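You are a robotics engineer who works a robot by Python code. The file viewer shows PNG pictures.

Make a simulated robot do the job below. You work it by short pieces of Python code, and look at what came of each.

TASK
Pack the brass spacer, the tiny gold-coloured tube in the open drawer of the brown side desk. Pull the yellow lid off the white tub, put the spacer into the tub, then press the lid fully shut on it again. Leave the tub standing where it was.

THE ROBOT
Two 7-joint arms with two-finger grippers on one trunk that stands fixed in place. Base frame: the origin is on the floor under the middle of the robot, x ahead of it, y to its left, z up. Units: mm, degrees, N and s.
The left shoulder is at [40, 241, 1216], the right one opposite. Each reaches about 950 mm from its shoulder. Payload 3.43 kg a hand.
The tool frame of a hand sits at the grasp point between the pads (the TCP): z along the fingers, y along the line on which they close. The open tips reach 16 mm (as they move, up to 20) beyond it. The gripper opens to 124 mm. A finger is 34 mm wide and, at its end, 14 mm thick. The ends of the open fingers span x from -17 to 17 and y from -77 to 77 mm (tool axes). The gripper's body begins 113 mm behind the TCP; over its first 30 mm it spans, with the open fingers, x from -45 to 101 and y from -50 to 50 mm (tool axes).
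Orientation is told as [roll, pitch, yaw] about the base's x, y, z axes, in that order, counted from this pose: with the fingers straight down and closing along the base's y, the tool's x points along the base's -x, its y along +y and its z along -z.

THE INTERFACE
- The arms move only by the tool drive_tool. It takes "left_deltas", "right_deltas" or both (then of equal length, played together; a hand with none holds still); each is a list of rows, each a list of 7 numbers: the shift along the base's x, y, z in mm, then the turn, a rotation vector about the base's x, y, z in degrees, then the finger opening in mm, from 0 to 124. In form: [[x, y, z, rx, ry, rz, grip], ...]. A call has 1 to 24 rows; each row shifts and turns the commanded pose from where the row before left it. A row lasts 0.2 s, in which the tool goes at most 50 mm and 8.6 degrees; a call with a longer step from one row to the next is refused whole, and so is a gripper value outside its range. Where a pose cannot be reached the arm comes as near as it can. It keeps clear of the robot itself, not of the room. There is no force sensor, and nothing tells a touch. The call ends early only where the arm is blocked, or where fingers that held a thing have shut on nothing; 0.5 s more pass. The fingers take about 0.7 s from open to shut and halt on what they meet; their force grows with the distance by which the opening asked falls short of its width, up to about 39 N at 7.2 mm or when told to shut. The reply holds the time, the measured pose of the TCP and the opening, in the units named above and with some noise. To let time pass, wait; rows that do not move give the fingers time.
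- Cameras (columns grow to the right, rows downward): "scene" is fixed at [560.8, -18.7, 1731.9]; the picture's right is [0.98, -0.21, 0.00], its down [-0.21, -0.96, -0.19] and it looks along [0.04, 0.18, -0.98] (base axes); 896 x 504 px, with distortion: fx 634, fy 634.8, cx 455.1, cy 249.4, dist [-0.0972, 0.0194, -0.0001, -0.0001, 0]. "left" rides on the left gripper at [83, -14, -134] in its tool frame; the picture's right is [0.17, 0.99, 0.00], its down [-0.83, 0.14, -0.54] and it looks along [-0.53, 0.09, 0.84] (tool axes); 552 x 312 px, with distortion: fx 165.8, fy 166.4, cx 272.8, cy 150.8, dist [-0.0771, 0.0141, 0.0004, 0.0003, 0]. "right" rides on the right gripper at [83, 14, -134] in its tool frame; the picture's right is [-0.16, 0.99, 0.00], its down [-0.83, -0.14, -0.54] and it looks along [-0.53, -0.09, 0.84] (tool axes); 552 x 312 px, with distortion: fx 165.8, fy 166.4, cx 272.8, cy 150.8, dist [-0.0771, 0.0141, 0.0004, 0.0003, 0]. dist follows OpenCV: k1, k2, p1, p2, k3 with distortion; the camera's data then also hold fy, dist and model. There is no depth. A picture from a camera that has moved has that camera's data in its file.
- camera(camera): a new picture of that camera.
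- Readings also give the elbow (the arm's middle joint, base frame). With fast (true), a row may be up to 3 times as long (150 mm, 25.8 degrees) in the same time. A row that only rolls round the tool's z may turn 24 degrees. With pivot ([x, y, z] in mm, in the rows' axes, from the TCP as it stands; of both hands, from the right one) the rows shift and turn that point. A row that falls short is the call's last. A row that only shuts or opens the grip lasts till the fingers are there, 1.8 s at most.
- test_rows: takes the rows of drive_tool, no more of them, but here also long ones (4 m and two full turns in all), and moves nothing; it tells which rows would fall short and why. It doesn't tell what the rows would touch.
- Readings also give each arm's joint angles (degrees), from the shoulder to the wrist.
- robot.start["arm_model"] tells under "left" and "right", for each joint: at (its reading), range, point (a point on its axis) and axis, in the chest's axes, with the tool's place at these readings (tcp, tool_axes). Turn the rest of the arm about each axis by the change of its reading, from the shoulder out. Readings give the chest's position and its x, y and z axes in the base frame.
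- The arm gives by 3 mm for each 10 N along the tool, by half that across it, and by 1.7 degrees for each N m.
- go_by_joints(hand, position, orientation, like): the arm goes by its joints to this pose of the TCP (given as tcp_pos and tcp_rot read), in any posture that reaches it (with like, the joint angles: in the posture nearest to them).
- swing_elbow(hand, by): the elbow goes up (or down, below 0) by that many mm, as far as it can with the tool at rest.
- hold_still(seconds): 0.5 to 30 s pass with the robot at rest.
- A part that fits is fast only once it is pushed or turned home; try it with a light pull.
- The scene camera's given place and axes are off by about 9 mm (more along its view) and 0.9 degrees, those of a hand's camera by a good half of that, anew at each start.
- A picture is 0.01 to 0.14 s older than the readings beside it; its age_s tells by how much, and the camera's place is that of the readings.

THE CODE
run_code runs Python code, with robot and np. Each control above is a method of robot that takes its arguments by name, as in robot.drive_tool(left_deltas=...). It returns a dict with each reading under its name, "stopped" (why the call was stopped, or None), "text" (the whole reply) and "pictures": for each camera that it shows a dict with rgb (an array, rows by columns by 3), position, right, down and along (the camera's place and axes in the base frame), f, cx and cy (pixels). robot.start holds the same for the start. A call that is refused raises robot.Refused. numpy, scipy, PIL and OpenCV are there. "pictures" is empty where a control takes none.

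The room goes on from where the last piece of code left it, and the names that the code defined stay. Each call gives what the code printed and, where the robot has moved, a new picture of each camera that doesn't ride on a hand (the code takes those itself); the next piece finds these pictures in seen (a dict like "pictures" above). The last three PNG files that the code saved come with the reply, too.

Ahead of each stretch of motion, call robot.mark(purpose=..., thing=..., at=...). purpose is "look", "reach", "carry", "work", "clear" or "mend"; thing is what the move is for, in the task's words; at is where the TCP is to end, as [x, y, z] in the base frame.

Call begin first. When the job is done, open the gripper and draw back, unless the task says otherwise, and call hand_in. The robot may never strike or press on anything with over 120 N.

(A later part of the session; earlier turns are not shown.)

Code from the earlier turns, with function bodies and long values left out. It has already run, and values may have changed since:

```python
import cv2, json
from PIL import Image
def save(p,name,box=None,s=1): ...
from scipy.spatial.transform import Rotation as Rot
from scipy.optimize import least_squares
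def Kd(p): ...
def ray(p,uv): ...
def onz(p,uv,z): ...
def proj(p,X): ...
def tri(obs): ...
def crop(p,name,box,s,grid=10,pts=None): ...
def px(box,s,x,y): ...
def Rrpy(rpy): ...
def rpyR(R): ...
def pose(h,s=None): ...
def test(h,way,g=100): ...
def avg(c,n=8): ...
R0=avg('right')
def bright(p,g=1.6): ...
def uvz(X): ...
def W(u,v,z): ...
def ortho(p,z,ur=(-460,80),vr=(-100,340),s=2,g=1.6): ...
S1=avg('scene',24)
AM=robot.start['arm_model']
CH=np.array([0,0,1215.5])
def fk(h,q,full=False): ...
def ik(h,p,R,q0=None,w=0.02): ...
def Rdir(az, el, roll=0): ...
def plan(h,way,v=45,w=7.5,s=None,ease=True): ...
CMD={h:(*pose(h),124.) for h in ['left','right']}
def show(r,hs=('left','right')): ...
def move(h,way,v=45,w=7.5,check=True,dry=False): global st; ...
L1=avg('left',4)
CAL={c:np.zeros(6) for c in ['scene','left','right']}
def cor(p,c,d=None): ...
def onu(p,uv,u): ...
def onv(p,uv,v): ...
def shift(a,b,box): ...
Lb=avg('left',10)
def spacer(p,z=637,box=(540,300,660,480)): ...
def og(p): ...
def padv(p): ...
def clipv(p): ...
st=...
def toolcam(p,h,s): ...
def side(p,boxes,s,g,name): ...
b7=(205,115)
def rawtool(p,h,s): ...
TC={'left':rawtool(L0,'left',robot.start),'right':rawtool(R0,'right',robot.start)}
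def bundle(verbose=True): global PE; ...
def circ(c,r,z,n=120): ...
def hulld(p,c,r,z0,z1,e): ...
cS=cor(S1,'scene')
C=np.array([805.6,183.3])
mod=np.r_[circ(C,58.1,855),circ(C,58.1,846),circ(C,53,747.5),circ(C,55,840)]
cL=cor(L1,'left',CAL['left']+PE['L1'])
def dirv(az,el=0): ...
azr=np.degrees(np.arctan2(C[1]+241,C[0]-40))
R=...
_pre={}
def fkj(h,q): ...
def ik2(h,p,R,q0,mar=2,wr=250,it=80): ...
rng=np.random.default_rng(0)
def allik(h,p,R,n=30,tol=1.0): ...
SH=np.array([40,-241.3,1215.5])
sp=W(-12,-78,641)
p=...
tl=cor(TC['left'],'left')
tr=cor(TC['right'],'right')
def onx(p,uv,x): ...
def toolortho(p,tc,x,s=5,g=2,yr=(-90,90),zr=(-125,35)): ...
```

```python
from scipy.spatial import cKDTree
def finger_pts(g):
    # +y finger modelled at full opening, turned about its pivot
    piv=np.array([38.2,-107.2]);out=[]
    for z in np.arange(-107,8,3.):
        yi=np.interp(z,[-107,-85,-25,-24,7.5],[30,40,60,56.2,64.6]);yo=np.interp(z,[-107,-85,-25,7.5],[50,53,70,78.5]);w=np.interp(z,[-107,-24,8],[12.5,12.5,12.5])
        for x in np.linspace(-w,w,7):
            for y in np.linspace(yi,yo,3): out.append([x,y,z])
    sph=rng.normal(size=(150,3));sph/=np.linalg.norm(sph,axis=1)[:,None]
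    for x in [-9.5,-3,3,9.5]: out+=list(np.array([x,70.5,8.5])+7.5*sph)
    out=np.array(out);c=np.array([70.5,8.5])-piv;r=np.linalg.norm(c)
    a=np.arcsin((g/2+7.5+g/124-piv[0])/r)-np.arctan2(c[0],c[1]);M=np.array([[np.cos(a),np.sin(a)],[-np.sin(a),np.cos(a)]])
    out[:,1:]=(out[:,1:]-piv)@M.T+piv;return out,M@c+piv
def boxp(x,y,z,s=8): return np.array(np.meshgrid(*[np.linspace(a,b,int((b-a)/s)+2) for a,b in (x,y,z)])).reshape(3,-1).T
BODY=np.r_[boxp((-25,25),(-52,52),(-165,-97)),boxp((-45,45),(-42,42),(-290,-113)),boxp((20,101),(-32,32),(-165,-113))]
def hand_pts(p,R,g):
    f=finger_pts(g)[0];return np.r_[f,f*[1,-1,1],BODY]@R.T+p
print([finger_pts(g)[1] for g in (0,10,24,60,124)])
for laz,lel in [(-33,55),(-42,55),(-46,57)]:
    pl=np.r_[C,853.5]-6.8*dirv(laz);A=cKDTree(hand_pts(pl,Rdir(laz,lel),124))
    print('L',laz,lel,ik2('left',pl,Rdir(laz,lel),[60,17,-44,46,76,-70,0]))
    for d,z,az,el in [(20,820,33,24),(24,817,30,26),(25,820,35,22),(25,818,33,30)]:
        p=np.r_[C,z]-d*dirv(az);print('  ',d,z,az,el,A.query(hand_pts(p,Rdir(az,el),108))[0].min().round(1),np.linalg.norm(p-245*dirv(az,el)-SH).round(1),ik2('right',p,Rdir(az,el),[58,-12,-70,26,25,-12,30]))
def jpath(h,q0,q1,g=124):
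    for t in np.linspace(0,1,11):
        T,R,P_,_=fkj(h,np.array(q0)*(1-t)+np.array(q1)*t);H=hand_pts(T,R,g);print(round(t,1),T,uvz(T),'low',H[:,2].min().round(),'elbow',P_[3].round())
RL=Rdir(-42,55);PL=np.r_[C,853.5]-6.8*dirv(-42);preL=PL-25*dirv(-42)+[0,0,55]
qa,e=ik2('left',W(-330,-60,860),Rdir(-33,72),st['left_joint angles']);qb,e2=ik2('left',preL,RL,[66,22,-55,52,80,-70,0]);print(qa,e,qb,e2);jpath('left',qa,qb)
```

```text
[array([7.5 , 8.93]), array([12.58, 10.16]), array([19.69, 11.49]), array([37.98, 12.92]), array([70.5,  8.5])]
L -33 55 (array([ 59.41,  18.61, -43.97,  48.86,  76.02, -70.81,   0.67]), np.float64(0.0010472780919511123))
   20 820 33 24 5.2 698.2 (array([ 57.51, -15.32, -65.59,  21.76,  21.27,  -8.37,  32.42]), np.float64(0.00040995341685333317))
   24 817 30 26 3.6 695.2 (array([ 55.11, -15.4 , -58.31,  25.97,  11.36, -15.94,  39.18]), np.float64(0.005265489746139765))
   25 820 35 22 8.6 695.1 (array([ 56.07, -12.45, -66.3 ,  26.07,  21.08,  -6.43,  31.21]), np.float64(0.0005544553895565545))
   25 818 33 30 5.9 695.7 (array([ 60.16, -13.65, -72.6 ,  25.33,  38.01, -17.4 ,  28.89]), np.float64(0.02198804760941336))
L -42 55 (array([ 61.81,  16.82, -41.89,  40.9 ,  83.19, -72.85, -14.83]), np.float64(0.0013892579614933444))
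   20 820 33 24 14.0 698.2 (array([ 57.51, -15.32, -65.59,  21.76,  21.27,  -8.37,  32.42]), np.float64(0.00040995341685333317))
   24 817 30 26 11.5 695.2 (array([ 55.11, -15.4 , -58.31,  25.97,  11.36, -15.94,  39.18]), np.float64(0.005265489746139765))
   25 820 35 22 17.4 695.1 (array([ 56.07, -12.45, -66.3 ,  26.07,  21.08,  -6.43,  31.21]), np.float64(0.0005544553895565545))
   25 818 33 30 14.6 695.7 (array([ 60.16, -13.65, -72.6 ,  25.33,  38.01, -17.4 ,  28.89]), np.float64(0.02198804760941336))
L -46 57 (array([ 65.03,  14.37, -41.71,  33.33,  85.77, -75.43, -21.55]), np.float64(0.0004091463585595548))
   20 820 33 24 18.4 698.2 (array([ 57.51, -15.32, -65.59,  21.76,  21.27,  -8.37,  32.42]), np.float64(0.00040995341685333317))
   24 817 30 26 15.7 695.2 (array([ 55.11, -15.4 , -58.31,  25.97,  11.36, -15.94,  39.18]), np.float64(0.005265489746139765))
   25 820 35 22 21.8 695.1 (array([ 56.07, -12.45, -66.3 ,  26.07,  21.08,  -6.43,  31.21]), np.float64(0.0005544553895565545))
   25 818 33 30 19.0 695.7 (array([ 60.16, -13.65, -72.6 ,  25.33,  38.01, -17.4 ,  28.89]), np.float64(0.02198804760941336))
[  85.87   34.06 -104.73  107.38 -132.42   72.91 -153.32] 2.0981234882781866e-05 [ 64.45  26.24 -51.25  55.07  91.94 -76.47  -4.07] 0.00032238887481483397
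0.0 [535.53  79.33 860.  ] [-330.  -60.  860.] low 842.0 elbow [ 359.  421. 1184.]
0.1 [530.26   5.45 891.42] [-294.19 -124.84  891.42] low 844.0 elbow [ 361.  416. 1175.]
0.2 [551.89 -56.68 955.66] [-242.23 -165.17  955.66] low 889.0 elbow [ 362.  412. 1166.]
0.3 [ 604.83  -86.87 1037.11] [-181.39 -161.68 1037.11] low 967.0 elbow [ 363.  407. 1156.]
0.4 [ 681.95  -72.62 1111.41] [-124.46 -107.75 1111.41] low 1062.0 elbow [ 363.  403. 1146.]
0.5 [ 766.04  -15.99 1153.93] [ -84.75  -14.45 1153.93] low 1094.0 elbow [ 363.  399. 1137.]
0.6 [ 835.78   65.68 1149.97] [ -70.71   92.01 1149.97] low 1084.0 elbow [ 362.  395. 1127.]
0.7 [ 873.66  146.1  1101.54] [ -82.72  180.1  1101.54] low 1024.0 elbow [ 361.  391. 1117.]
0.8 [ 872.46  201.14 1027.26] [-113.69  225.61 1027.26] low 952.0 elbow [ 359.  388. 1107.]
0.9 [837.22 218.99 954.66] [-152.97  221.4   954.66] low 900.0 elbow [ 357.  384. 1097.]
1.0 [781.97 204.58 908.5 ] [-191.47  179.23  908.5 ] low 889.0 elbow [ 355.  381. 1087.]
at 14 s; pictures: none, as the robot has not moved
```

```python
for laz,lel in [(-42,55),(-46,55),(-48,52)]:
    pl=np.r_[C,853.5]-6.8*dirv(laz);HL=hand_pts(pl,Rdir(laz,lel,180),124);A=cKDTree(HL)
    q,e=ik2('left',pl,Rdir(laz,lel,180),[77,23,-92,46,-98,49,-27]);print('L',laz,lel,q,e,fkj('left',q)[2][[3,5]])
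    for d,z,az,el in [(24,817,30,26),(25,820,35,22),(25,818,33,28)]:
      for roll in [0,180]:
        p=np.r_[C,z]-d*dirv(az);H=hand_pts(p,Rdir(az,el,roll),108);dd,ii=A.query(H);k=dd.argmin()
        print('  ',d,z,az,el,roll,dd.min().round(1),Rdir(az,el,roll).T@(H[k]-p),Rdir(laz,lel,180).T@(HL[ii[k]]-pl))
RR=Rdir(33,28,180);PR=np.r_[C,818]-25*dirv(33);preR=PR-75*dirv(33,15)
qb,e=ik2('right',preR,RR,[52,5,-65,62,20,-40,-135]);print(qb,e,ik2('right',PR,RR,qb));jpath('right',st['right_joint angles'],qb)
```

```text
L -42 55 [ 75.81  22.9  -88.88  40.89 -90.98  53.74 -46.95] 0.0028245224605031364 [[ 379.04  354.97 1130.39]
 [ 696.09  282.02 1054.12]]
   24 817 30 26 0 11.4 [-12.5  -45.29 -58.39] [15.08 74.79 11.1 ]
   24 817 30 26 180 11.4 [ 12.5   45.29 -58.39] [15.08 74.79 11.1 ]
   25 820 35 22 0 17.4 [-12.5  -45.29 -58.39] [15.08 74.79 11.1 ]
   25 820 35 22 180 17.4 [ 12.5   45.29 -58.39] [15.08 74.79 11.1 ]
   25 818 33 28 0 14.7 [-12.5  -45.29 -58.39] [16.   73.31 10.96]
   25 818 33 28 180 14.5 [ 101.  -32. -113.] [  25.     52.   -112.11]
L -46 55 [ 75.62  21.1  -87.6   35.9  -87.89  57.06 -56.89] 0.0005275920020063352 [[ 382.2   343.98 1129.1 ]
 [ 703.24  289.41 1054.12]]
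   24 817 30 26 0 15.7 [-12.5  -45.29 -58.39] [15.08 72.77 12.97]
   24 817 30 26 180 15.7 [ 12.5   45.29 -58.39] [15.08 72.77 12.97]
   25 820 35 22 0 21.7 [-12.5  -45.29 -58.39] [15.08 72.77 12.97]
   25 820 35 22 180 21.7 [ 12.5   45.29 -58.39] [15.08 72.77 12.97]
   25 818 33 28 0 19.0 [ -8.33 -44.5  -61.45] [14.56 74.52 12.3 ]
   25 818 33 28 180 18.4 [ 101.  -32. -113.] [  25.     52.   -112.11]
L -48 52 [ 74.18  22.11 -85.08  36.13 -85.3   55.98 -61.81] 0.001455266403137591 [[ 378.49  350.24 1122.38]
 [ 700.11  300.57 1046.48]]
   24 817 30 26 0 17.4 [-12.5  -44.5  -61.45] [15.24 73.94 11.89]
   24 817 30 26 180 17.4 [ 12.5   44.5  -61.45] [15.24 73.94 11.89]
   25 820 35 22 0 23.2 [-12.5   42.92 -67.58] [-12.5   68.87 -29.  ]
   25 820 35 22 180 23.2 [ 12.5  -42.92 -67.58] [-12.5   68.87 -29.  ]
   25 818 33 28 0 20.8 [-12.5   42.13 -70.64] [-12.5   67.17 -35.  ]
   25 818 33 28 180 20.8 [ 12.5  -42.13 -70.64] [-12.5   67.17 -35.  ]
[  48.11    3.83  -64.28   65.72   20.72  -38.09 -132.46] 4.605408061094478e-05 (array([  59.44,  -13.  ,  -73.34,   26.27,   31.33,  -15.06, -145.34]), np.float64(0.00536131824711782))
0.0 [ 399.54 -115.28 1070.19] [-338.12 -297.27 1070.19] low 1054.0 elbow [ 342. -442. 1273.]
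0.1 [ 391.28  -41.99 1062.57] [-384.95 -240.29 1062.57] low 1027.0 elbow [ 358. -424. 1247.]
0.2 [ 385.4   32.6 1073.5] [-430.49 -180.93 1073.5 ] low 1019.0 elbow [ 369. -404. 1219.]
0.3 [ 392.88  101.17 1101.37] [-461.55 -119.33 1101.37] low 1033.0 elbow [ 377. -385. 1190.]
0.4 [ 422.73  156.53 1137.07] [-466.64  -56.65 1137.07] low 1061.0 elbow [ 382. -365. 1159.]
0.5 [ 477.93  193.13 1165.71] [-440.27    4.1  1165.71] low 1090.0 elbow [ 382. -344. 1127.]
0.6 [ 552.86  208.57 1170.77] [-385.82   57.84 1170.77] low 1076.0 elbow [ 378. -323. 1096.]
0.7 [ 633.5   204.22 1139.47] [-315.81   98.1  1139.47] low 1031.0 elbow [ 370. -302. 1064.]
0.8 [ 700.61  184.94 1067.51] [-249.02  118.47 1067.51] low 993.0 elbow [ 358. -281. 1035.]
0.9 [735.11 157.82 961.44] [-205.31  114.49  961.44] low 931.0 elbow [ 342. -259. 1006.]
1.0 [723.88 130.23 837.41] [-199.72   85.24  837.41] low 818.0 elbow [ 323. -238.  980.]
at 14 s; pictures: none, as the robot has not moved
```

```python
RL=Rdir(-44,55,180);PL=np.r_[C,853.5]-6.8*dirv(-44);preL=PL-22*dirv(-44)+[0,0,48]
def rows_from(start,poses):
    p,R=start[:2];rows=[]
    for q,Q,g in poses:
        rows.append([*map(float,q-p),*map(float,Rot.from_matrix(Q@R.T).as_rotvec(degrees=True)),float(g)]);p,R=np.array(q,float),Q
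    return rows
def bez(ps,t):
    ps=[np.array(p,float) for p in ps]
    while len(ps)>1: ps=[a*(1-t)+b*t for a,b in zip(ps[:-1],ps[1:])]
    return ps[0]
def slerp(A,B,t): return Rot.from_rotvec(t*Rot.from_matrix(B@A.T).as_rotvec()).as_matrix()@A
def run(L=None,R=None,dry=False,check=True,**kw):
    global st
    a={}
    n=max(len(L or []),len(R or []))
    for h,ps in (('left',L),('right',R)):
        if ps: a[h+'_deltas']=rows_from(CMD[h],ps+[ps[-1]]*(n-len(ps)))
    if check or dry:
        t=robot.test_rows(**a)['text']
        if dry or 'every row is in reach' not in t:
            print(n,'rows',{k:(np.linalg.norm(np.array(r)[:,:3],axis=1).max().round(1),np.linalg.norm(np.array(r)[:,3:6],axis=1).max().round(1)) for k,r in a.items()},t);return None
    st=robot.drive_tool(**a,**kw)
    hs=[h for h,ps in (('left',L),('right',R)) if ps]
    for h,ps in (('left',L),('right',R)):
        if ps: CMD[h]=ps[-1]
    show(st,hs)
    if st['stopped']: print(st['text'])
    return st
Rc=CMD['left'][1]
LA=[(W(-368,-143,668),Rc,17),(W(-368,-141,668),Rc,36),(W(-368,-141,674),Rc,36),(W(-368,-141,705),Rc,36),(W(-367,-136,745),Rdir(-33,75,-8),45)]
LB=[(bez([W(-367,-136,745),W(-360,-90,900),W(-290,60,950),preL],t),Rdir(-33-11*t,75-20*t,-8-172*t),124 if t>.2 else 80) for t in np.linspace(0,1,23)[1:]]
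midR=np.array([610,20,930.]);RmidR=Rdir(40,40,0)
print(ik2('right',midR,RmidR,st['right_joint angles']))
p0,R0_,_=CMD['right']
RB=[(p0+(midR-p0)*t,slerp(R0_,RmidR,t),124) for t in np.clip(np.linspace(-1,1,22),0,1)]
run(L=LA,dry=True)
run(L=[LA[0],LA[3]]+LB,R=RB[:2]+RB,dry=True)
jpath('right',ik2('right',midR,RmidR,st['right_joint angles'])[0],qb)
```

```text
(array([  70.73,   32.6 ,  -86.81,  107.01, -157.79,   57.14, -146.91]), np.float64(0.01795025162061598))
5 rows {'left_deltas': (np.float64(40.3), np.float64(8.1))} every row is in reach
24 rows {'left_deltas': (np.float64(61.7), np.float64(15.5)), 'right_deltas': (np.float64(27.3), np.float64(5.6))} every row is in reach
0.0 [609.99  20.   930.01] [-235.24  -69.22  930.01] low 910.0 elbow [ 348. -412. 1110.]
0.1 [582.08  70.85 922.8 ] [-286.34  -41.77  922.8 ] low 882.0 elbow [ 351. -396. 1096.]
0.2 [562.52 117.89 936.18] [-328.35  -12.95  936.18] low 877.0 elbow [ 353. -379. 1082.]
0.3 [558.17 155.99 963.88] [-352.74   16.63  963.88] low 891.0 elbow [ 354. -362. 1068.]
0.4 [572.34 180.99 996.09] [-354.47   45.32  996.09] low 917.0 elbow [ 354. -345. 1054.]
0.5 [ 603.68  190.94 1021.4 ] [-333.59   70.72 1021.4 ] low 942.0 elbow [ 352. -327. 1040.]
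0.6 [ 646.07  186.75 1029.38] [-295.75   90.29 1029.38] low 953.0 elbow [ 348. -309. 1027.]
0.7 [ 689.75  172.29 1013.24] [-251.24  101.94 1013.24] low 944.0 elbow [ 344. -291. 1014.]
0.8 [723.43 153.61 971.72] [-212.82  104.61  971.72] low 919.0 elbow [ 338. -274. 1002.]
0.9 [736.96 137.57 909.72] [-192.74   98.52  909.72] low 873.0 elbow [ 331. -256.  991.]
1.0 [723.88 130.23 837.41] [-199.72   85.24  837.41] low 818.0 elbow [ 323. -238.  980.]
at 14 s; pictures: scene
```

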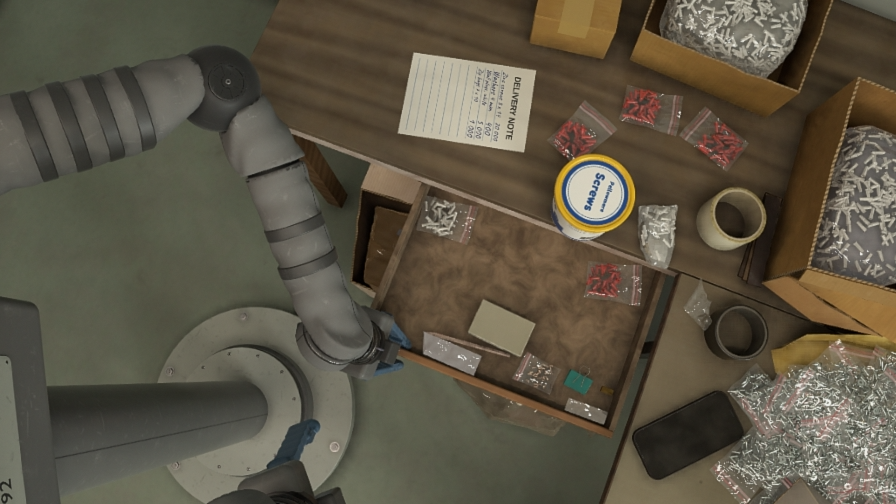

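```python
LB=[(bez([W(-367,-136,745),W(-360,-90,900),W(-290,60,950),preL],t),Rdir(-33-11*t,75-20*t,-8-172*t),124 if t>.2 else 80) for t in np.linspace(0,1,21)[1:]]
print(np.linalg.norm(np.array(rows_from(LA[-1],LB))[:,3:6],axis=1).max())
robot.mark(purpose='clear',thing='open drawer of the side desk',at=LA[-1][0].tolist())
run(L=LA)
robot.mark(purpose='reach',thing='yellow lid',at=PL.tolist())
run(L=LB)
L3=avg('left',4);S4=avg('scene',6);st3=st
print(spacer(S4),clipv(S4),clipv(S1))
save(L3,'l.png',None,2)
stg=np.array([690,40,860.]);Rstg=Rdir(24,30,180);qs,e=ik2('right',stg,Rstg,[48,12,-66,72,18,-45,-128]);print(qs,e);jpath('right',st['right_joint angles'],qs)
```

```text
8.21365322882515
stopped: None t 16.0
left [466.8, 35.0, 743.1] uvz [-363.52 -134.6   743.1 ] [-2.2, -14.9, -25.0] grip 45.3 q [71.5, 26.6, -107.0, 105.5, -147.8, 73.6, -135.0] elbow [359.8, 376.1, 1100.2] err [ 3.69 -0.72 -1.9 ]
stopped: None t 20.6
left [789.3, 202.8, 901.5] uvz [-184.35  181.73  901.5 ] [0.0, 35.0, 135.8] grip 123.7 q [66.6, 25.0, -54.8, 49.7, -125.5, 74.2, -51.5] elbow [359.1, 374.0, 1093.0] err [ 4.42 -0.51  0.  ]
(array([ -8.07, -76.07]), np.float64(-2.2), array([ 6.92, 19.52]), 44) [-60.03 -79.71 642.  ] [-58.94   0.42 642.  ]
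[  42.67   15.45  -60.67   87.64   20.77  -57.2  -119.5 ] 9.383597322407639e-05
0.0 [ 399.14 -115.55 1070.13] [-338.31 -297.71 1070.13] low 1054.0 elbow [ 342. -442. 1273.]
0.1 [ 384.68  -42.53 1060.25] [-390.19 -244.34 1060.25] low 1024.0 elbow [ 354. -430. 1244.]
0.2 [ 371.3    30.68 1072.78] [-441.27 -190.22 1072.78] low 1017.0 elbow [ 362. -418. 1214.]
0.3 [ 372.2    95.23 1105.87] [-475.66 -135.58 1105.87] low 1035.0 elbow [ 367. -405. 1182.]
0.4 [ 398.13  143.11 1148.52] [-479.97  -81.3  1148.52] low 1071.0 elbow [ 369. -392. 1149.]
0.5 [ 452.36  168.9  1183.25] [-448.53  -30.14 1183.25] low 1108.0 elbow [ 366. -379. 1116.]
0.6 [ 527.96  171.15 1191.52] [-386.33   12.91 1191.52] low 1078.0 elbow [ 359. -366. 1083.]
0.7 [ 608.81  152.63 1160.27] [-308.43   41.39 1160.27] low 1040.0 elbow [ 349. -353. 1050.]
0.8 [ 674.04  119.51 1086.86] [-235.69   49.12 1086.86] low 1010.0 elbow [ 335. -340. 1019.]
0.9 [704.71  79.56 980.61] [-188.21   32.3   980.61] low 954.0 elbow [ 317. -326.  989.]
1.0 [690.  40. 860.] [-179.01   -8.89  860.  ] low 840.0 elbow [ 295. -313.  961.]
at 21 s; pictures: scene, l.png
```

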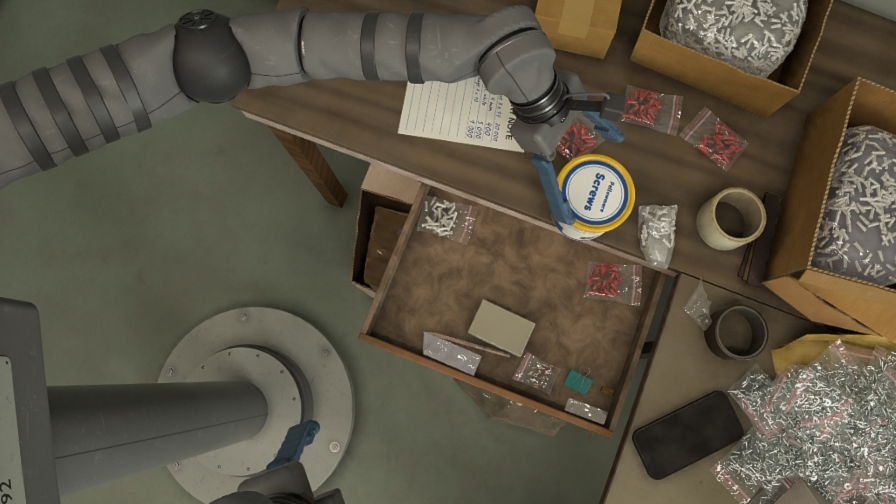

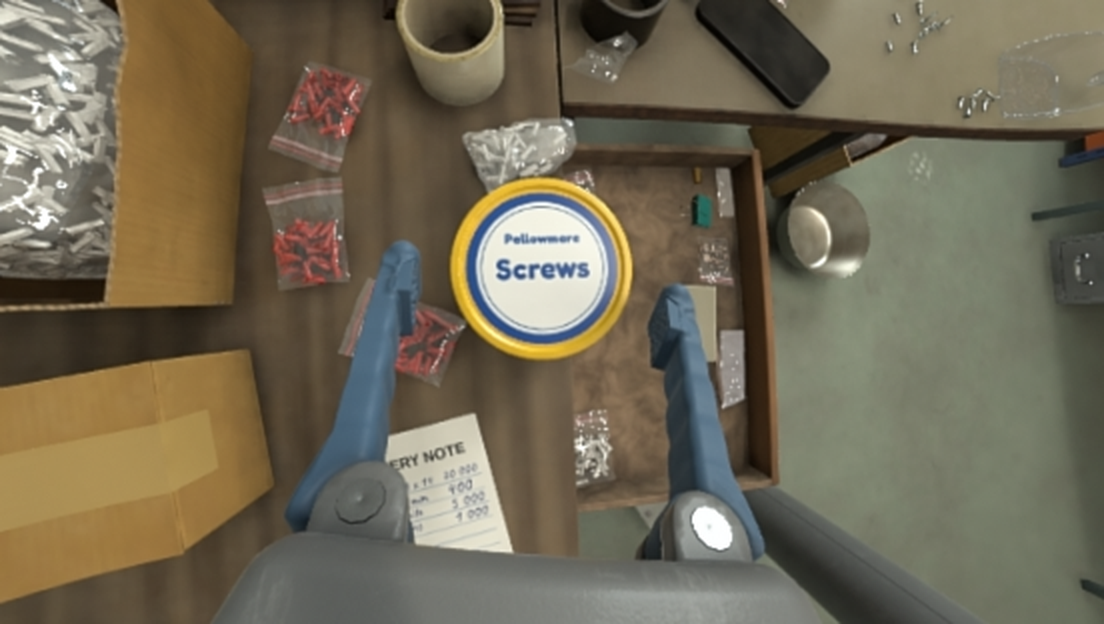

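```python
CMD['left']=(CMD['left'][0]+[2.92,.11,-.4],*CMD['left'][1:])
from scipy.ndimage import map_coordinates
def ring_edges(c,C0,z,r0=48.3,img=None,span=3.5,minc=60):
    # outer edge of the blue ring (blue inside, yellow outside), from luminance
    f=c.get('rgbf',c['rgb'].astype(float));g=f@[.3,.59,.11];E=[];rs=np.linspace(r0-span,r0+span,57)
    for a in np.linspace(0,2*np.pi,90,endpoint=False):
        uv=proj(c,np.c_[C0[0]+rs*np.cos(a),C0[1]+rs*np.sin(a),np.full(len(rs),z)]);pr=map_coordinates(g,[uv[:,1],uv[:,0]],order=3)
        rb=map_coordinates(f[...,0]-f[...,2],[uv[:,1],uv[:,0]],order=1)
        d=np.gradient(pr);k=d.argmax()
        if 4<k<52 and rb[-1]>minc and rb[:k].min()<0: E.append(uv[k])
    return np.array(E)
def fit_ring(cs,C0,z0,r=None,z=None,r0=48.3):
    x=np.r_[C0[:2],z0,r0]
    for it in range(3):
        Es=[ring_edges(c,x[:2],x[2],x[3]) for c in cs];rays=[(c['position'],np.array([ray(c,e)[1] for e in E])) for c,E in zip(cs,Es)]
        def f(x):
            out=[np.linalg.norm((o+d*((x[2]-o[2])/d[:,2])[:,None])[:,:2]-x[:2],axis=1)-x[3] for o,d in rays]
            if r is not None: out.append([100*(x[3]-r)])
            if z is not None: out.append([100*(x[2]-z)])
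            return np.concatenate(out)
        s=least_squares(f,x,loss='soft_l1',f_scale=.3);x=s.x
    return x,np.median(np.abs(s.fun)).round(2),[len(E) for E in Es]
cS=cor(S1,'scene');cL3=cor(L3,'left')
print(fit_ring([cS],C,855,z=855),fit_ring([cL3],C,855,z=855),fit_ring([cS,cL3],C,855),sep='\n')
HL=np.r_[hand_pts(*pose('left'),124)];A=cKDTree(HL)
print([A.query(hand_pts(*fkj('right',np.array(st['right_joint angles'])*(1-t)+qs*t)[:2],124))[0].min().round() for t in np.linspace(0,1,11)])
def goj(h,p,R,like):
    global st
    st=robot.go_by_joints(hand=h,position=[float(x) for x in p],orientation=[float(x) for x in rpyR(R)],like=[float(x) for x in like])
    CMD[h]=(np.array(p,float),R,CMD[h][2]);show(st,(h,));print(st['text'][:300] if st['stopped'] else '');return st
robot.mark(purpose='reach',thing='white tub',at=PR.tolist())
goj('right',stg,Rstg,qs)
R1=avg('right',4);st4=st;save(R1,'r.png',None,2)
```

```text
(array([805.26, 183.37, 855.  ,  48.54]), np.float64(0.12), [90])
(array([805.53, 181.54, 855.  ,  48.41]), np.float64(0.12), [90])
(array([804.93, 182.37, 857.55,  48.12]), np.float64(0.36), [90, 90])
[np.float64(392.0), np.float64(361.0), np.float64(324.0), np.float64(285.0), np.float64(248.0), np.float64(200.0), np.float64(144.0), np.float64(112.0), np.float64(72.0), np.float64(60.0), np.float64(68.0)]
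stopped: None t 25.1
right [689.2, 40.3, 860.4] uvz [-179.85   -9.07  860.4 ] [0.2, 60.0, -155.8] grip 123.8 q [43.8, 16.0, -62.3, 87.6, 21.1, -57.1, -118.0] elbow [300.6, -316.2, 967.4] err [-0.8  0.3  0.4]
at 25 s; pictures: scene, r.png
```

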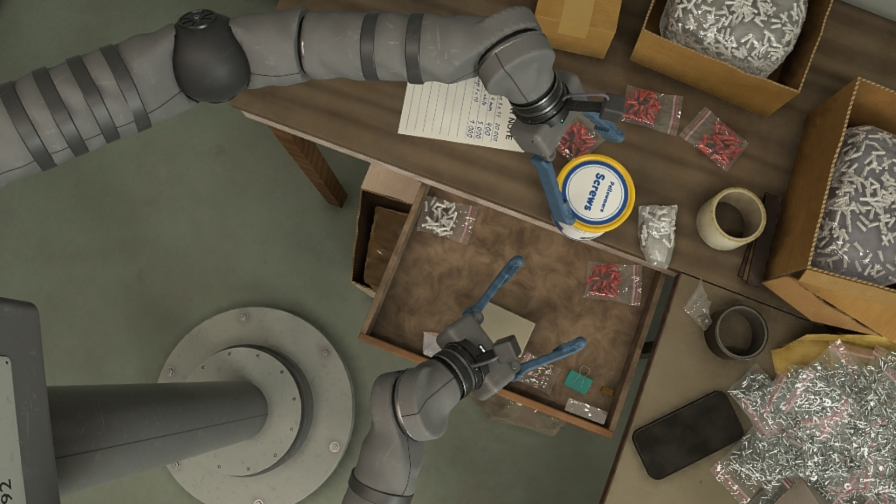

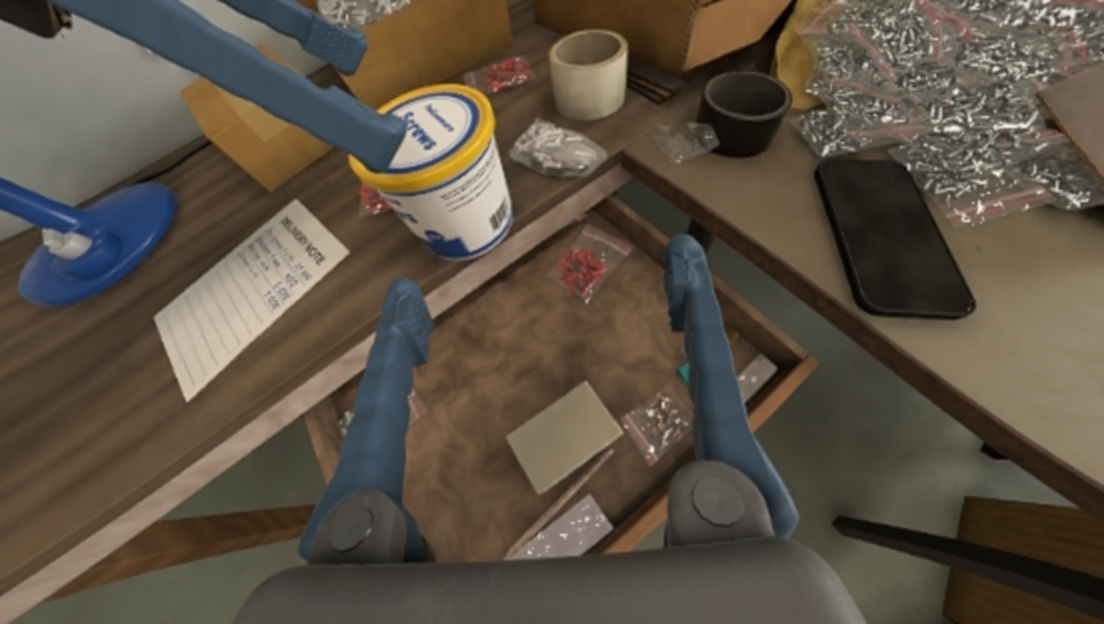

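```python
C=np.array([805.3,182.4])
mod=np.r_[circ(C,58,857.5),circ(C,58,848.5),circ(C,50,747.5),circ(C,48.4,855.5)]
cR1=cor(R1,'right')
pl,Rl=pose('left');f=finger_pts(124)[0]
crop(R1,'r.png',(125,0,275,140),8,10,pts=proj(cR1,mod))
crop(bright(R1,1.5),'r2.png',(100,0,220,100),10,10,pts=proj(cR1,np.r_[f,f*[1,-1,1]][::3]@Rl.T+pl))
S5=avg('scene',6);crop(bright(S5,1.5),'s.png',(430,240,620,410),6,20)
PL=np.r_[C,853.5]-6.8*dirv(-44);PR=np.r_[C,818]-25*dirv(33)
RB=[(bez([stg,[690,105,835],PR-60*dirv(33,5),PR],t),slerp(Rstg,RR,min(1,t*1.7)),124) for t in 1-(1-np.linspace(0,1,11)[1:])**1.5]
run(R=RB,dry=True)
q=np.array(st['right_joint angles'])
for p,R,g in RB:
    q,e=ik2('right',p,R,q);H=hand_pts(p,R,124);m=H[:,2]<858;print(p,q.round(),round(e,2),'gap',(np.linalg.norm(H[m,:2]-C,axis=1)-np.where(H[m,2]>847,58,54)).min().round(1),A.query(H)[0].min().round())
```

```text
10 rows {'right_deltas': (np.float64(28.5), np.float64(2.3))} every row is in reach
[692.71  66.45 849.86] [  44.   13.  -64.   83.   19.  -53. -119.] 0.0 gap 75.7 62.0
[699.85  88.08 841.72] [  46.   11.  -65.   78.   18.  -48. -121.] 0.0 gap 65.7 60.0
[710.04 105.9  835.26] [  48.    8.  -67.   73.   18.  -43. -123.] 0.01 gap 59.4 60.0
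[722.12 120.73 830.2 ] [  50.    6.  -69.   67.   19.  -38. -126.] 0.01 gap 49.4 61.0
[735.08 133.2  826.3 ] [  52.    3.  -70.   60.   20.  -33. -128.] 0.01 gap 38.5 57.0
[748.05 143.76 823.33] [  53.   -0.  -71.   54.   20.  -30. -130.] 0.02 gap 28.3 53.0
[760.27 152.69 821.14] [  55.   -3.  -72.   47.   21.  -26. -131.] 0.0 gap 20.4 40.0
[771.05 160.06 819.56] [  57.   -7.  -74.   39.   23.  -22. -133.] 0.0 gap 15.0 27.0
[779.6  165.7  818.52] [  59.  -10.  -76.   32.   27.  -18. -136.] 0.0 gap 11.4 17.0
[784.33 168.78 818.  ] [  61.  -12.  -79.   27.   31.  -15. -139.] 0.0 gap 10.3 12.0
at 25 s; pictures: scene, r.png, r2.png, s.png
```

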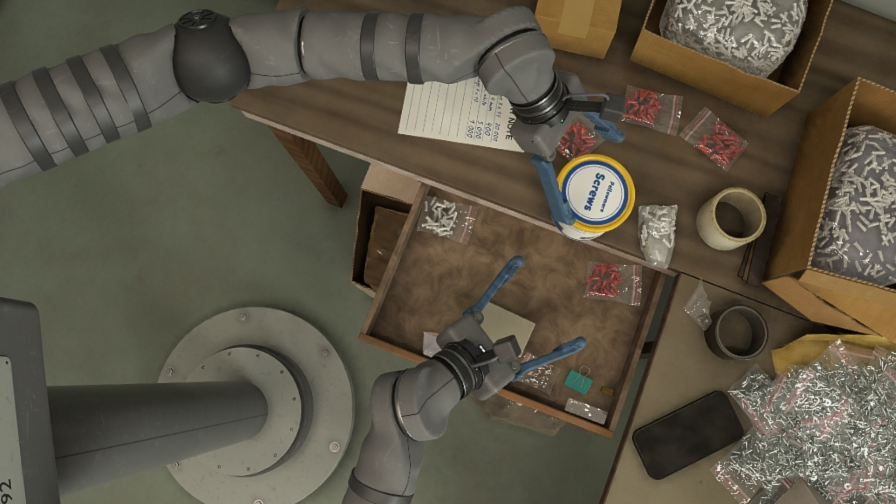

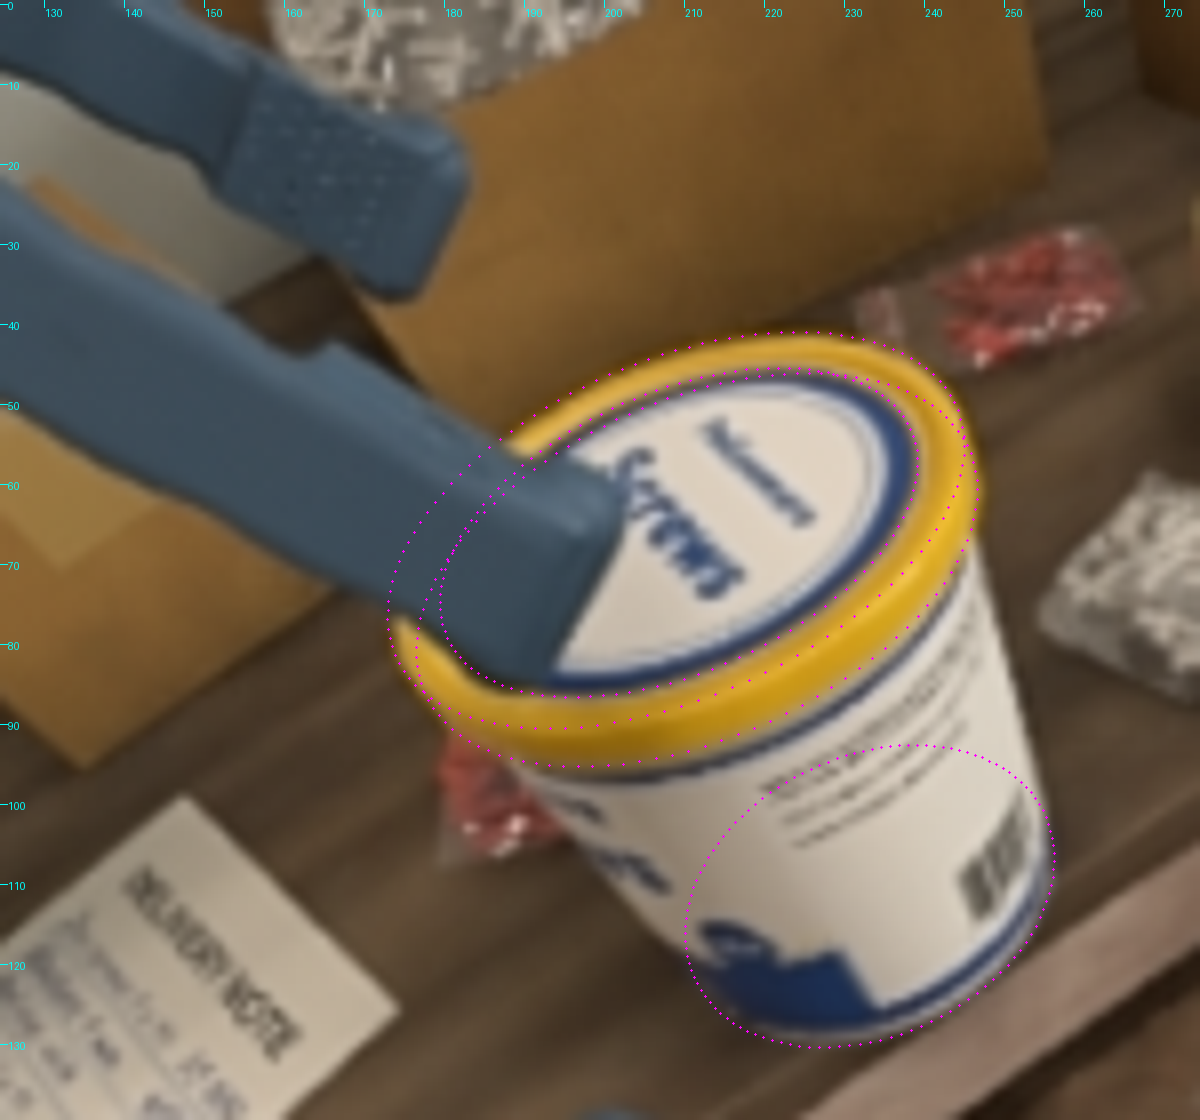

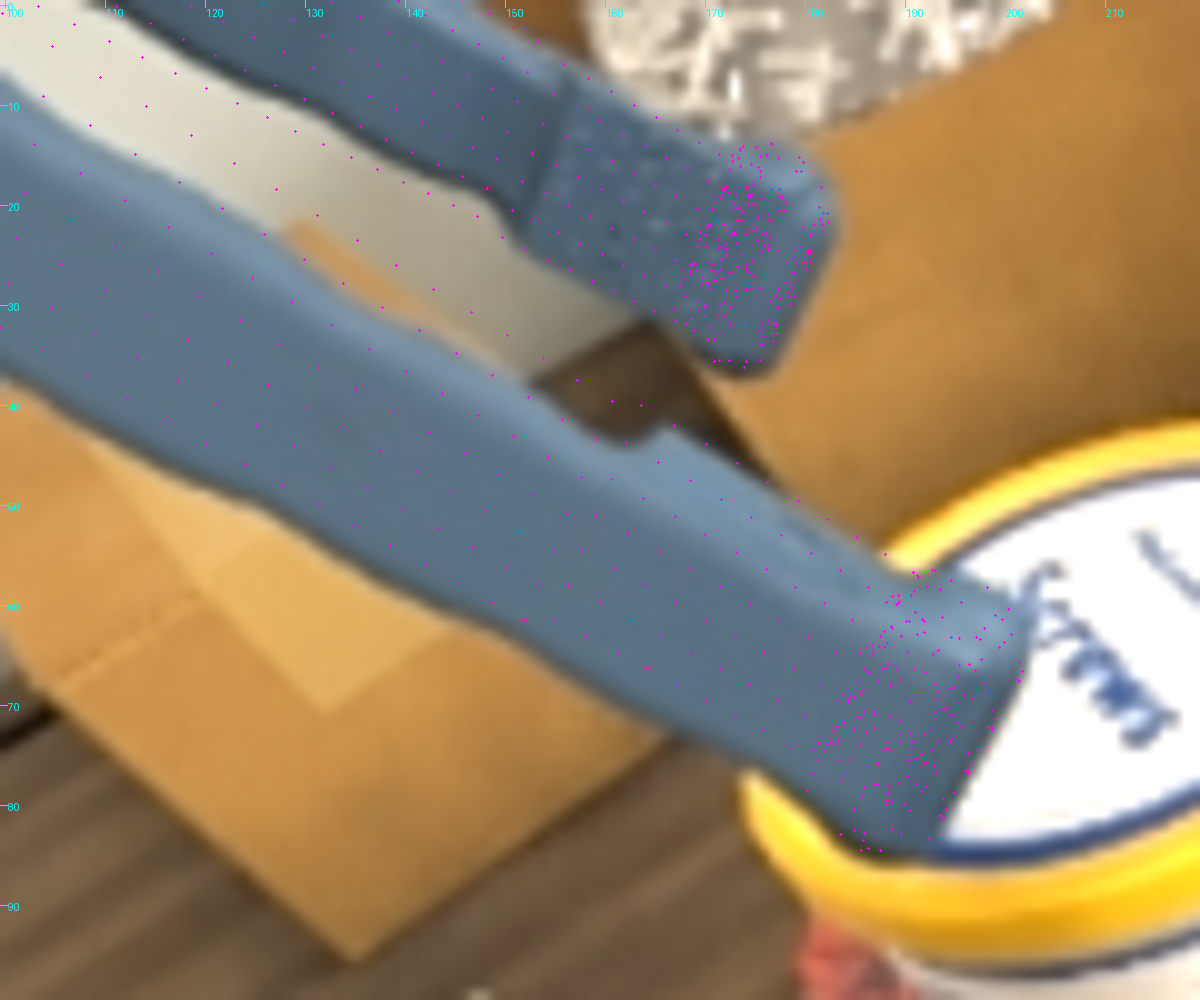

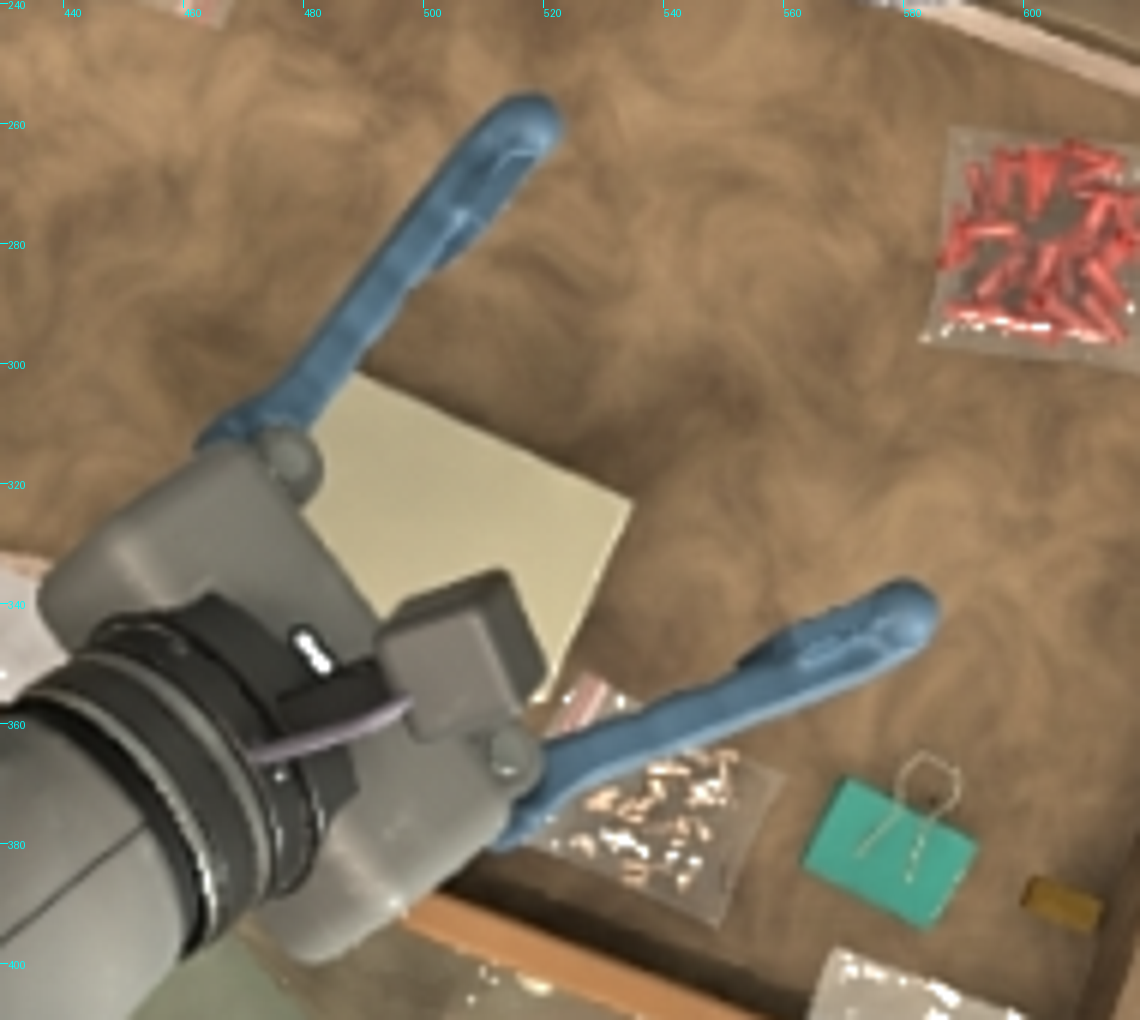

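```python
C=np.array([805.5,182.0]);PL=np.r_[C,854]-6.8*dirv(-44)
p0=CMD['left'][0]
LB=[(bez([p0,PL+[0,0,25]-8*dirv(-44),PL],t),RL,124) for t in 1-(1-np.linspace(0,1,7)[1:])**1.5]
robot.mark(purpose='reach',thing='yellow lid and white tub',at=PL.tolist())
run(L=LB,R=RB)
L4=avg('left',4);R2=avg('right',4);st5=st
save(L4,'l.png',None,2);save(R2,'r.png',None,2)
for p,h in [(L4,'left'),(R2,'right')]:
    x=fit_ring([cor(p,h)],C,855.5,r=48.4);t,R=pose(h);print(h,x,'in tool',R.T@(x[0][:3]-t))
```

```text
stopped: None t 27.5
left [801.7, 186.9, 855.0] uvz [-165.29  175.14  855.  ] [-0.3, 35.0, 135.7] grip 123.7 q [65.8, 18.7, -54.4, 38.6, -123.8, 68.5, -55.9] elbow [366.7, 335.3, 1087.6] err [1.09 0.18 1.  ]
right [783.6, 168.5, 817.5] uvz [-170.46  149.85  817.5 ] [0.5, 62.0, -146.6] grip 123.8 q [60.9, -12.2, -80.2, 27.0, 30.6, -14.5, -137.8] elbow [351.4, -132.2, 1050.4] err [-0.73 -0.28 -0.5 ]
left (array([806.21, 182.53, 858.11,  48.4 ]), np.float64(0.01), [90]) in tool [ 6.93 -0.02  1.06]
right (array([805.58, 182.91, 856.3 ,  48.4 ]), np.float64(0.12), [66]) in tool [46.59  0.03  4.99]
at 28 s; pictures: scene, l.png, r.png
```

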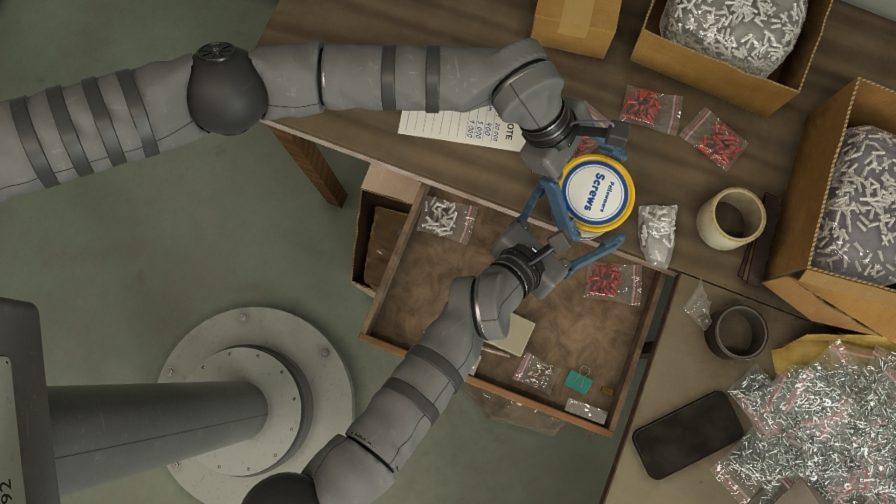

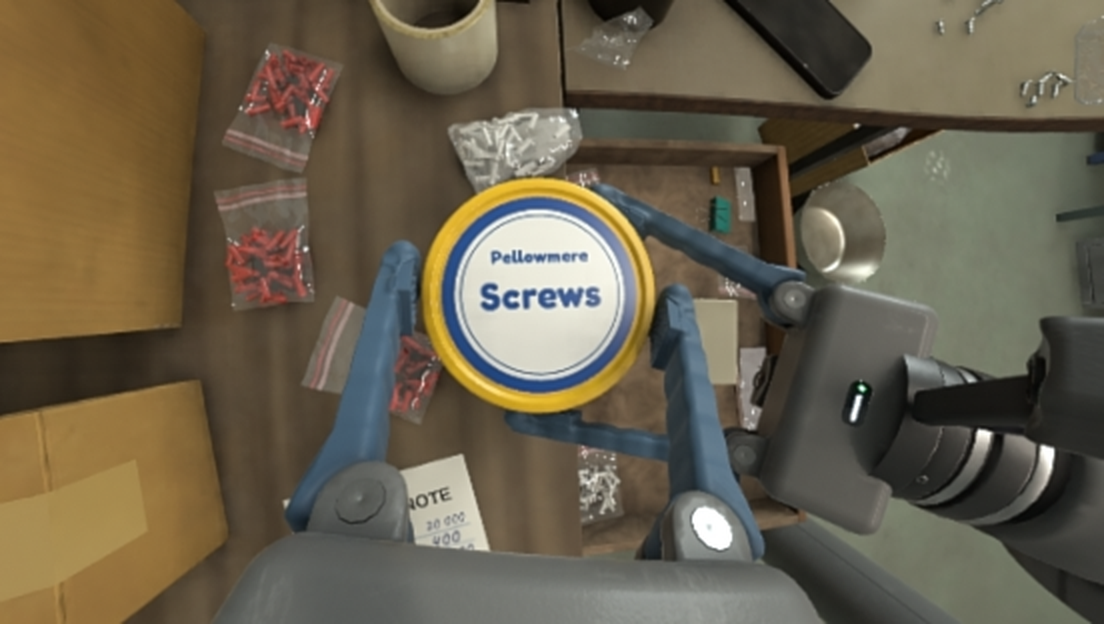

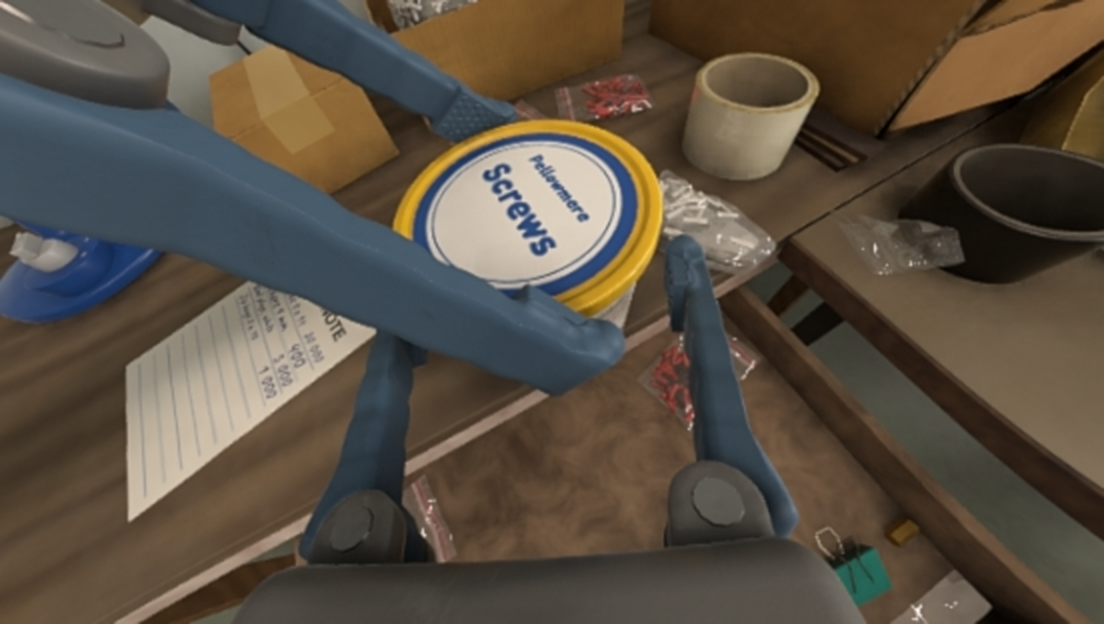

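```python
PLc=CMD['left'][0];PRc=CMD['right'][0]
run(L=[(PLc,RL,100)]*3,R=[(PRc,RR,124),(PRc,RR,90),(PRc,RR,90)],check=False)
L5=avg('left',4);R3=avg('right',4);S6=avg('scene',6);st6=st
save(L5,'l.png',None,2);save(R3,'r.png',None,2)
def lidin(p,h,C0=None,z=856):
    x=fit_ring([cor(p,h)],C if C0 is None else C0,z,r=48.4);t,R=pose(h);print(h,x,'in tool',R.T@(x[0][:3]-t));return x[0]
lidin(L5,'left');lidin(R3,'right');print(fit_ring([cor(S6,'scene')],C,855,z=855))
```

```text
stopped: None t 29.1
left [801.8, 186.8, 855.0] uvz [-165.15  175.11  855.  ] [-0.3, 34.8, 135.6] grip 120.9 q [65.9, 18.7, -54.4, 38.4, -123.8, 68.6, -56.0] elbow [372.3, 331.6, 1088.2] err [1.19 0.08 1.  ]
right [784.2, 170.0, 818.4] uvz [-170.77  151.44  818.4 ] [0.3, 62.1, -146.7] grip 102.2 q [61.0, -12.3, -80.2, 27.0, 30.7, -14.5, -137.8] elbow [349.9, -132.9, 1049.1] err [-0.13  1.22  0.4 ]
left (array([806.19, 182.22, 858.18,  48.4 ]), np.float64(0.01), [90]) in tool [7.02 0.2  1.01]
right (array([805.61, 182.49, 856.24,  48.4 ]), np.float64(0.12), [65]) in tool [45.03  1.29  4.18]
(array([805.24, 183.06, 855.  ,  48.59]), np.float64(0.12), [72])
at 29 s; pictures: scene, l.png, r.png
```

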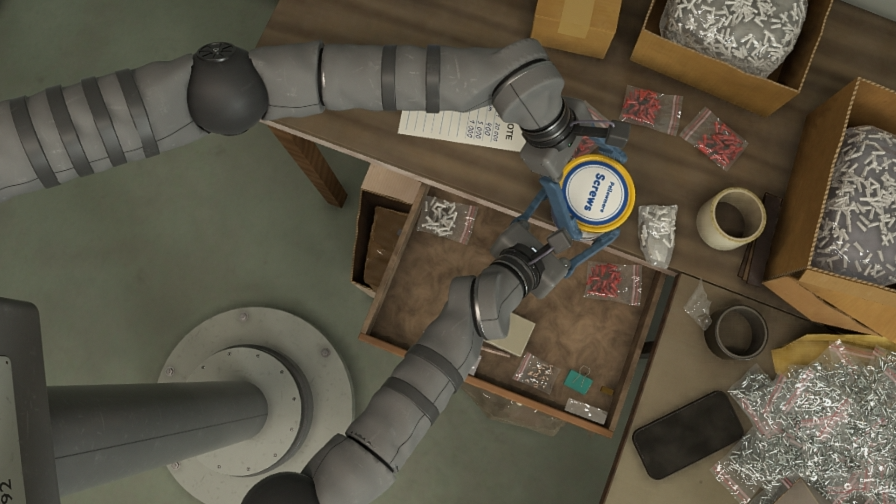

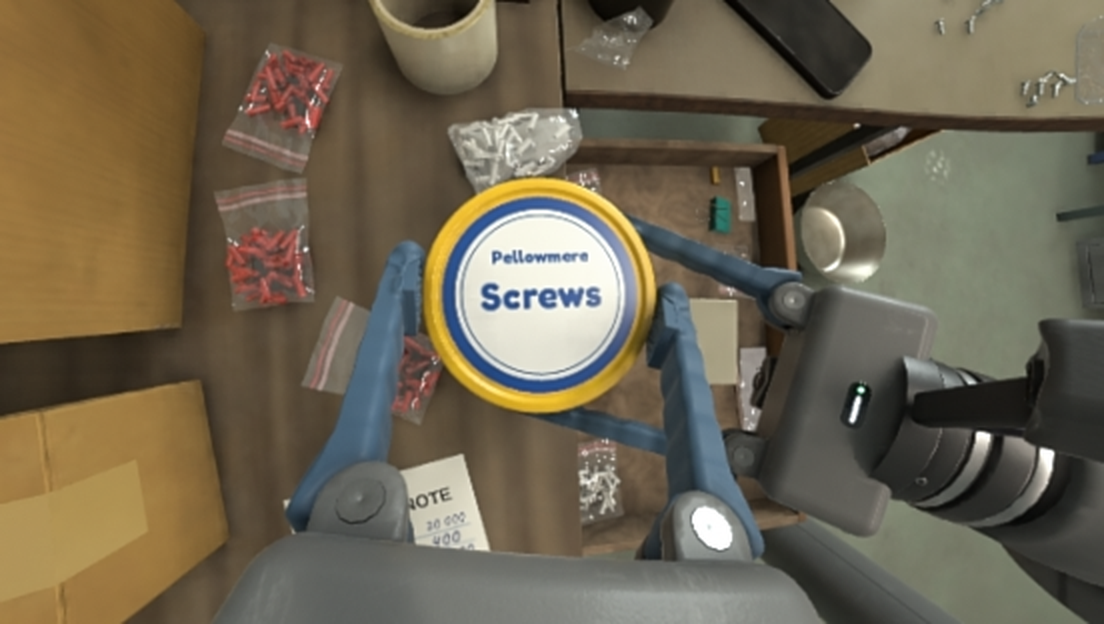

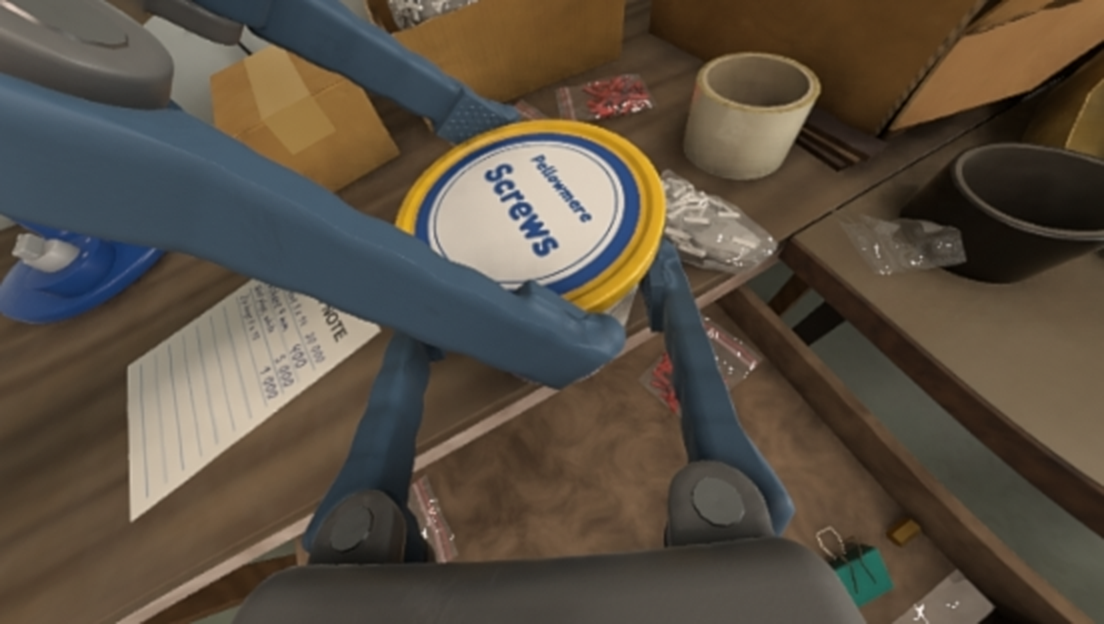

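```python
robot.mark(purpose='work',thing='yellow lid',at=(PLc+[0,0,18]).tolist())
run(L=[(PLc+[0,0,z],RL,100) for z in (2,4,7,10,14,18)],R=[(PRc+[0,0,-1.5],RR,90)],check=False)
L6=avg('left',4);R4=avg('right',4);S7=avg('scene',6);st7=st
save(L6,'l.png',None,2);save(R4,'r.png',None,2);crop(S7,'s.png',(510,110,670,270),6,20)
lidin(L6,'left',z=875);lidin(R4,'right',z=873)
```

```text
stopped: None t 30.8
left [801.1, 187.0, 873.0] uvz [-165.85  174.9   873.  ] [-0.4, 35.1, 135.6] grip 120.4 q [66.7, 20.1, -55.1, 41.4, -124.3, 70.2, -54.3] elbow [371.7, 340.0, 1093.4] err [0.49 0.28 1.  ]
right [784.2, 170.3, 818.3] uvz [-170.93  151.69  818.3 ] [0.3, 62.2, -146.7] grip 102.2 q [61.0, -12.4, -80.3, 26.7, 30.7, -14.2, -137.9] elbow [349.9, -132.9, 1049.1] err [-0.13  1.52  1.8 ]
left (array([805.59, 181.57, 874.79,  48.4 ]), np.float64(0.0), [90]) in tool [6.76 0.75 2.56]
right (array([803.32, 184.17, 874.23,  48.4 ]), np.float64(0.11), [63]) in tool [60.48 -1.07 -5.22]
at 31 s; pictures: scene, l.png, r.png, s.png
```

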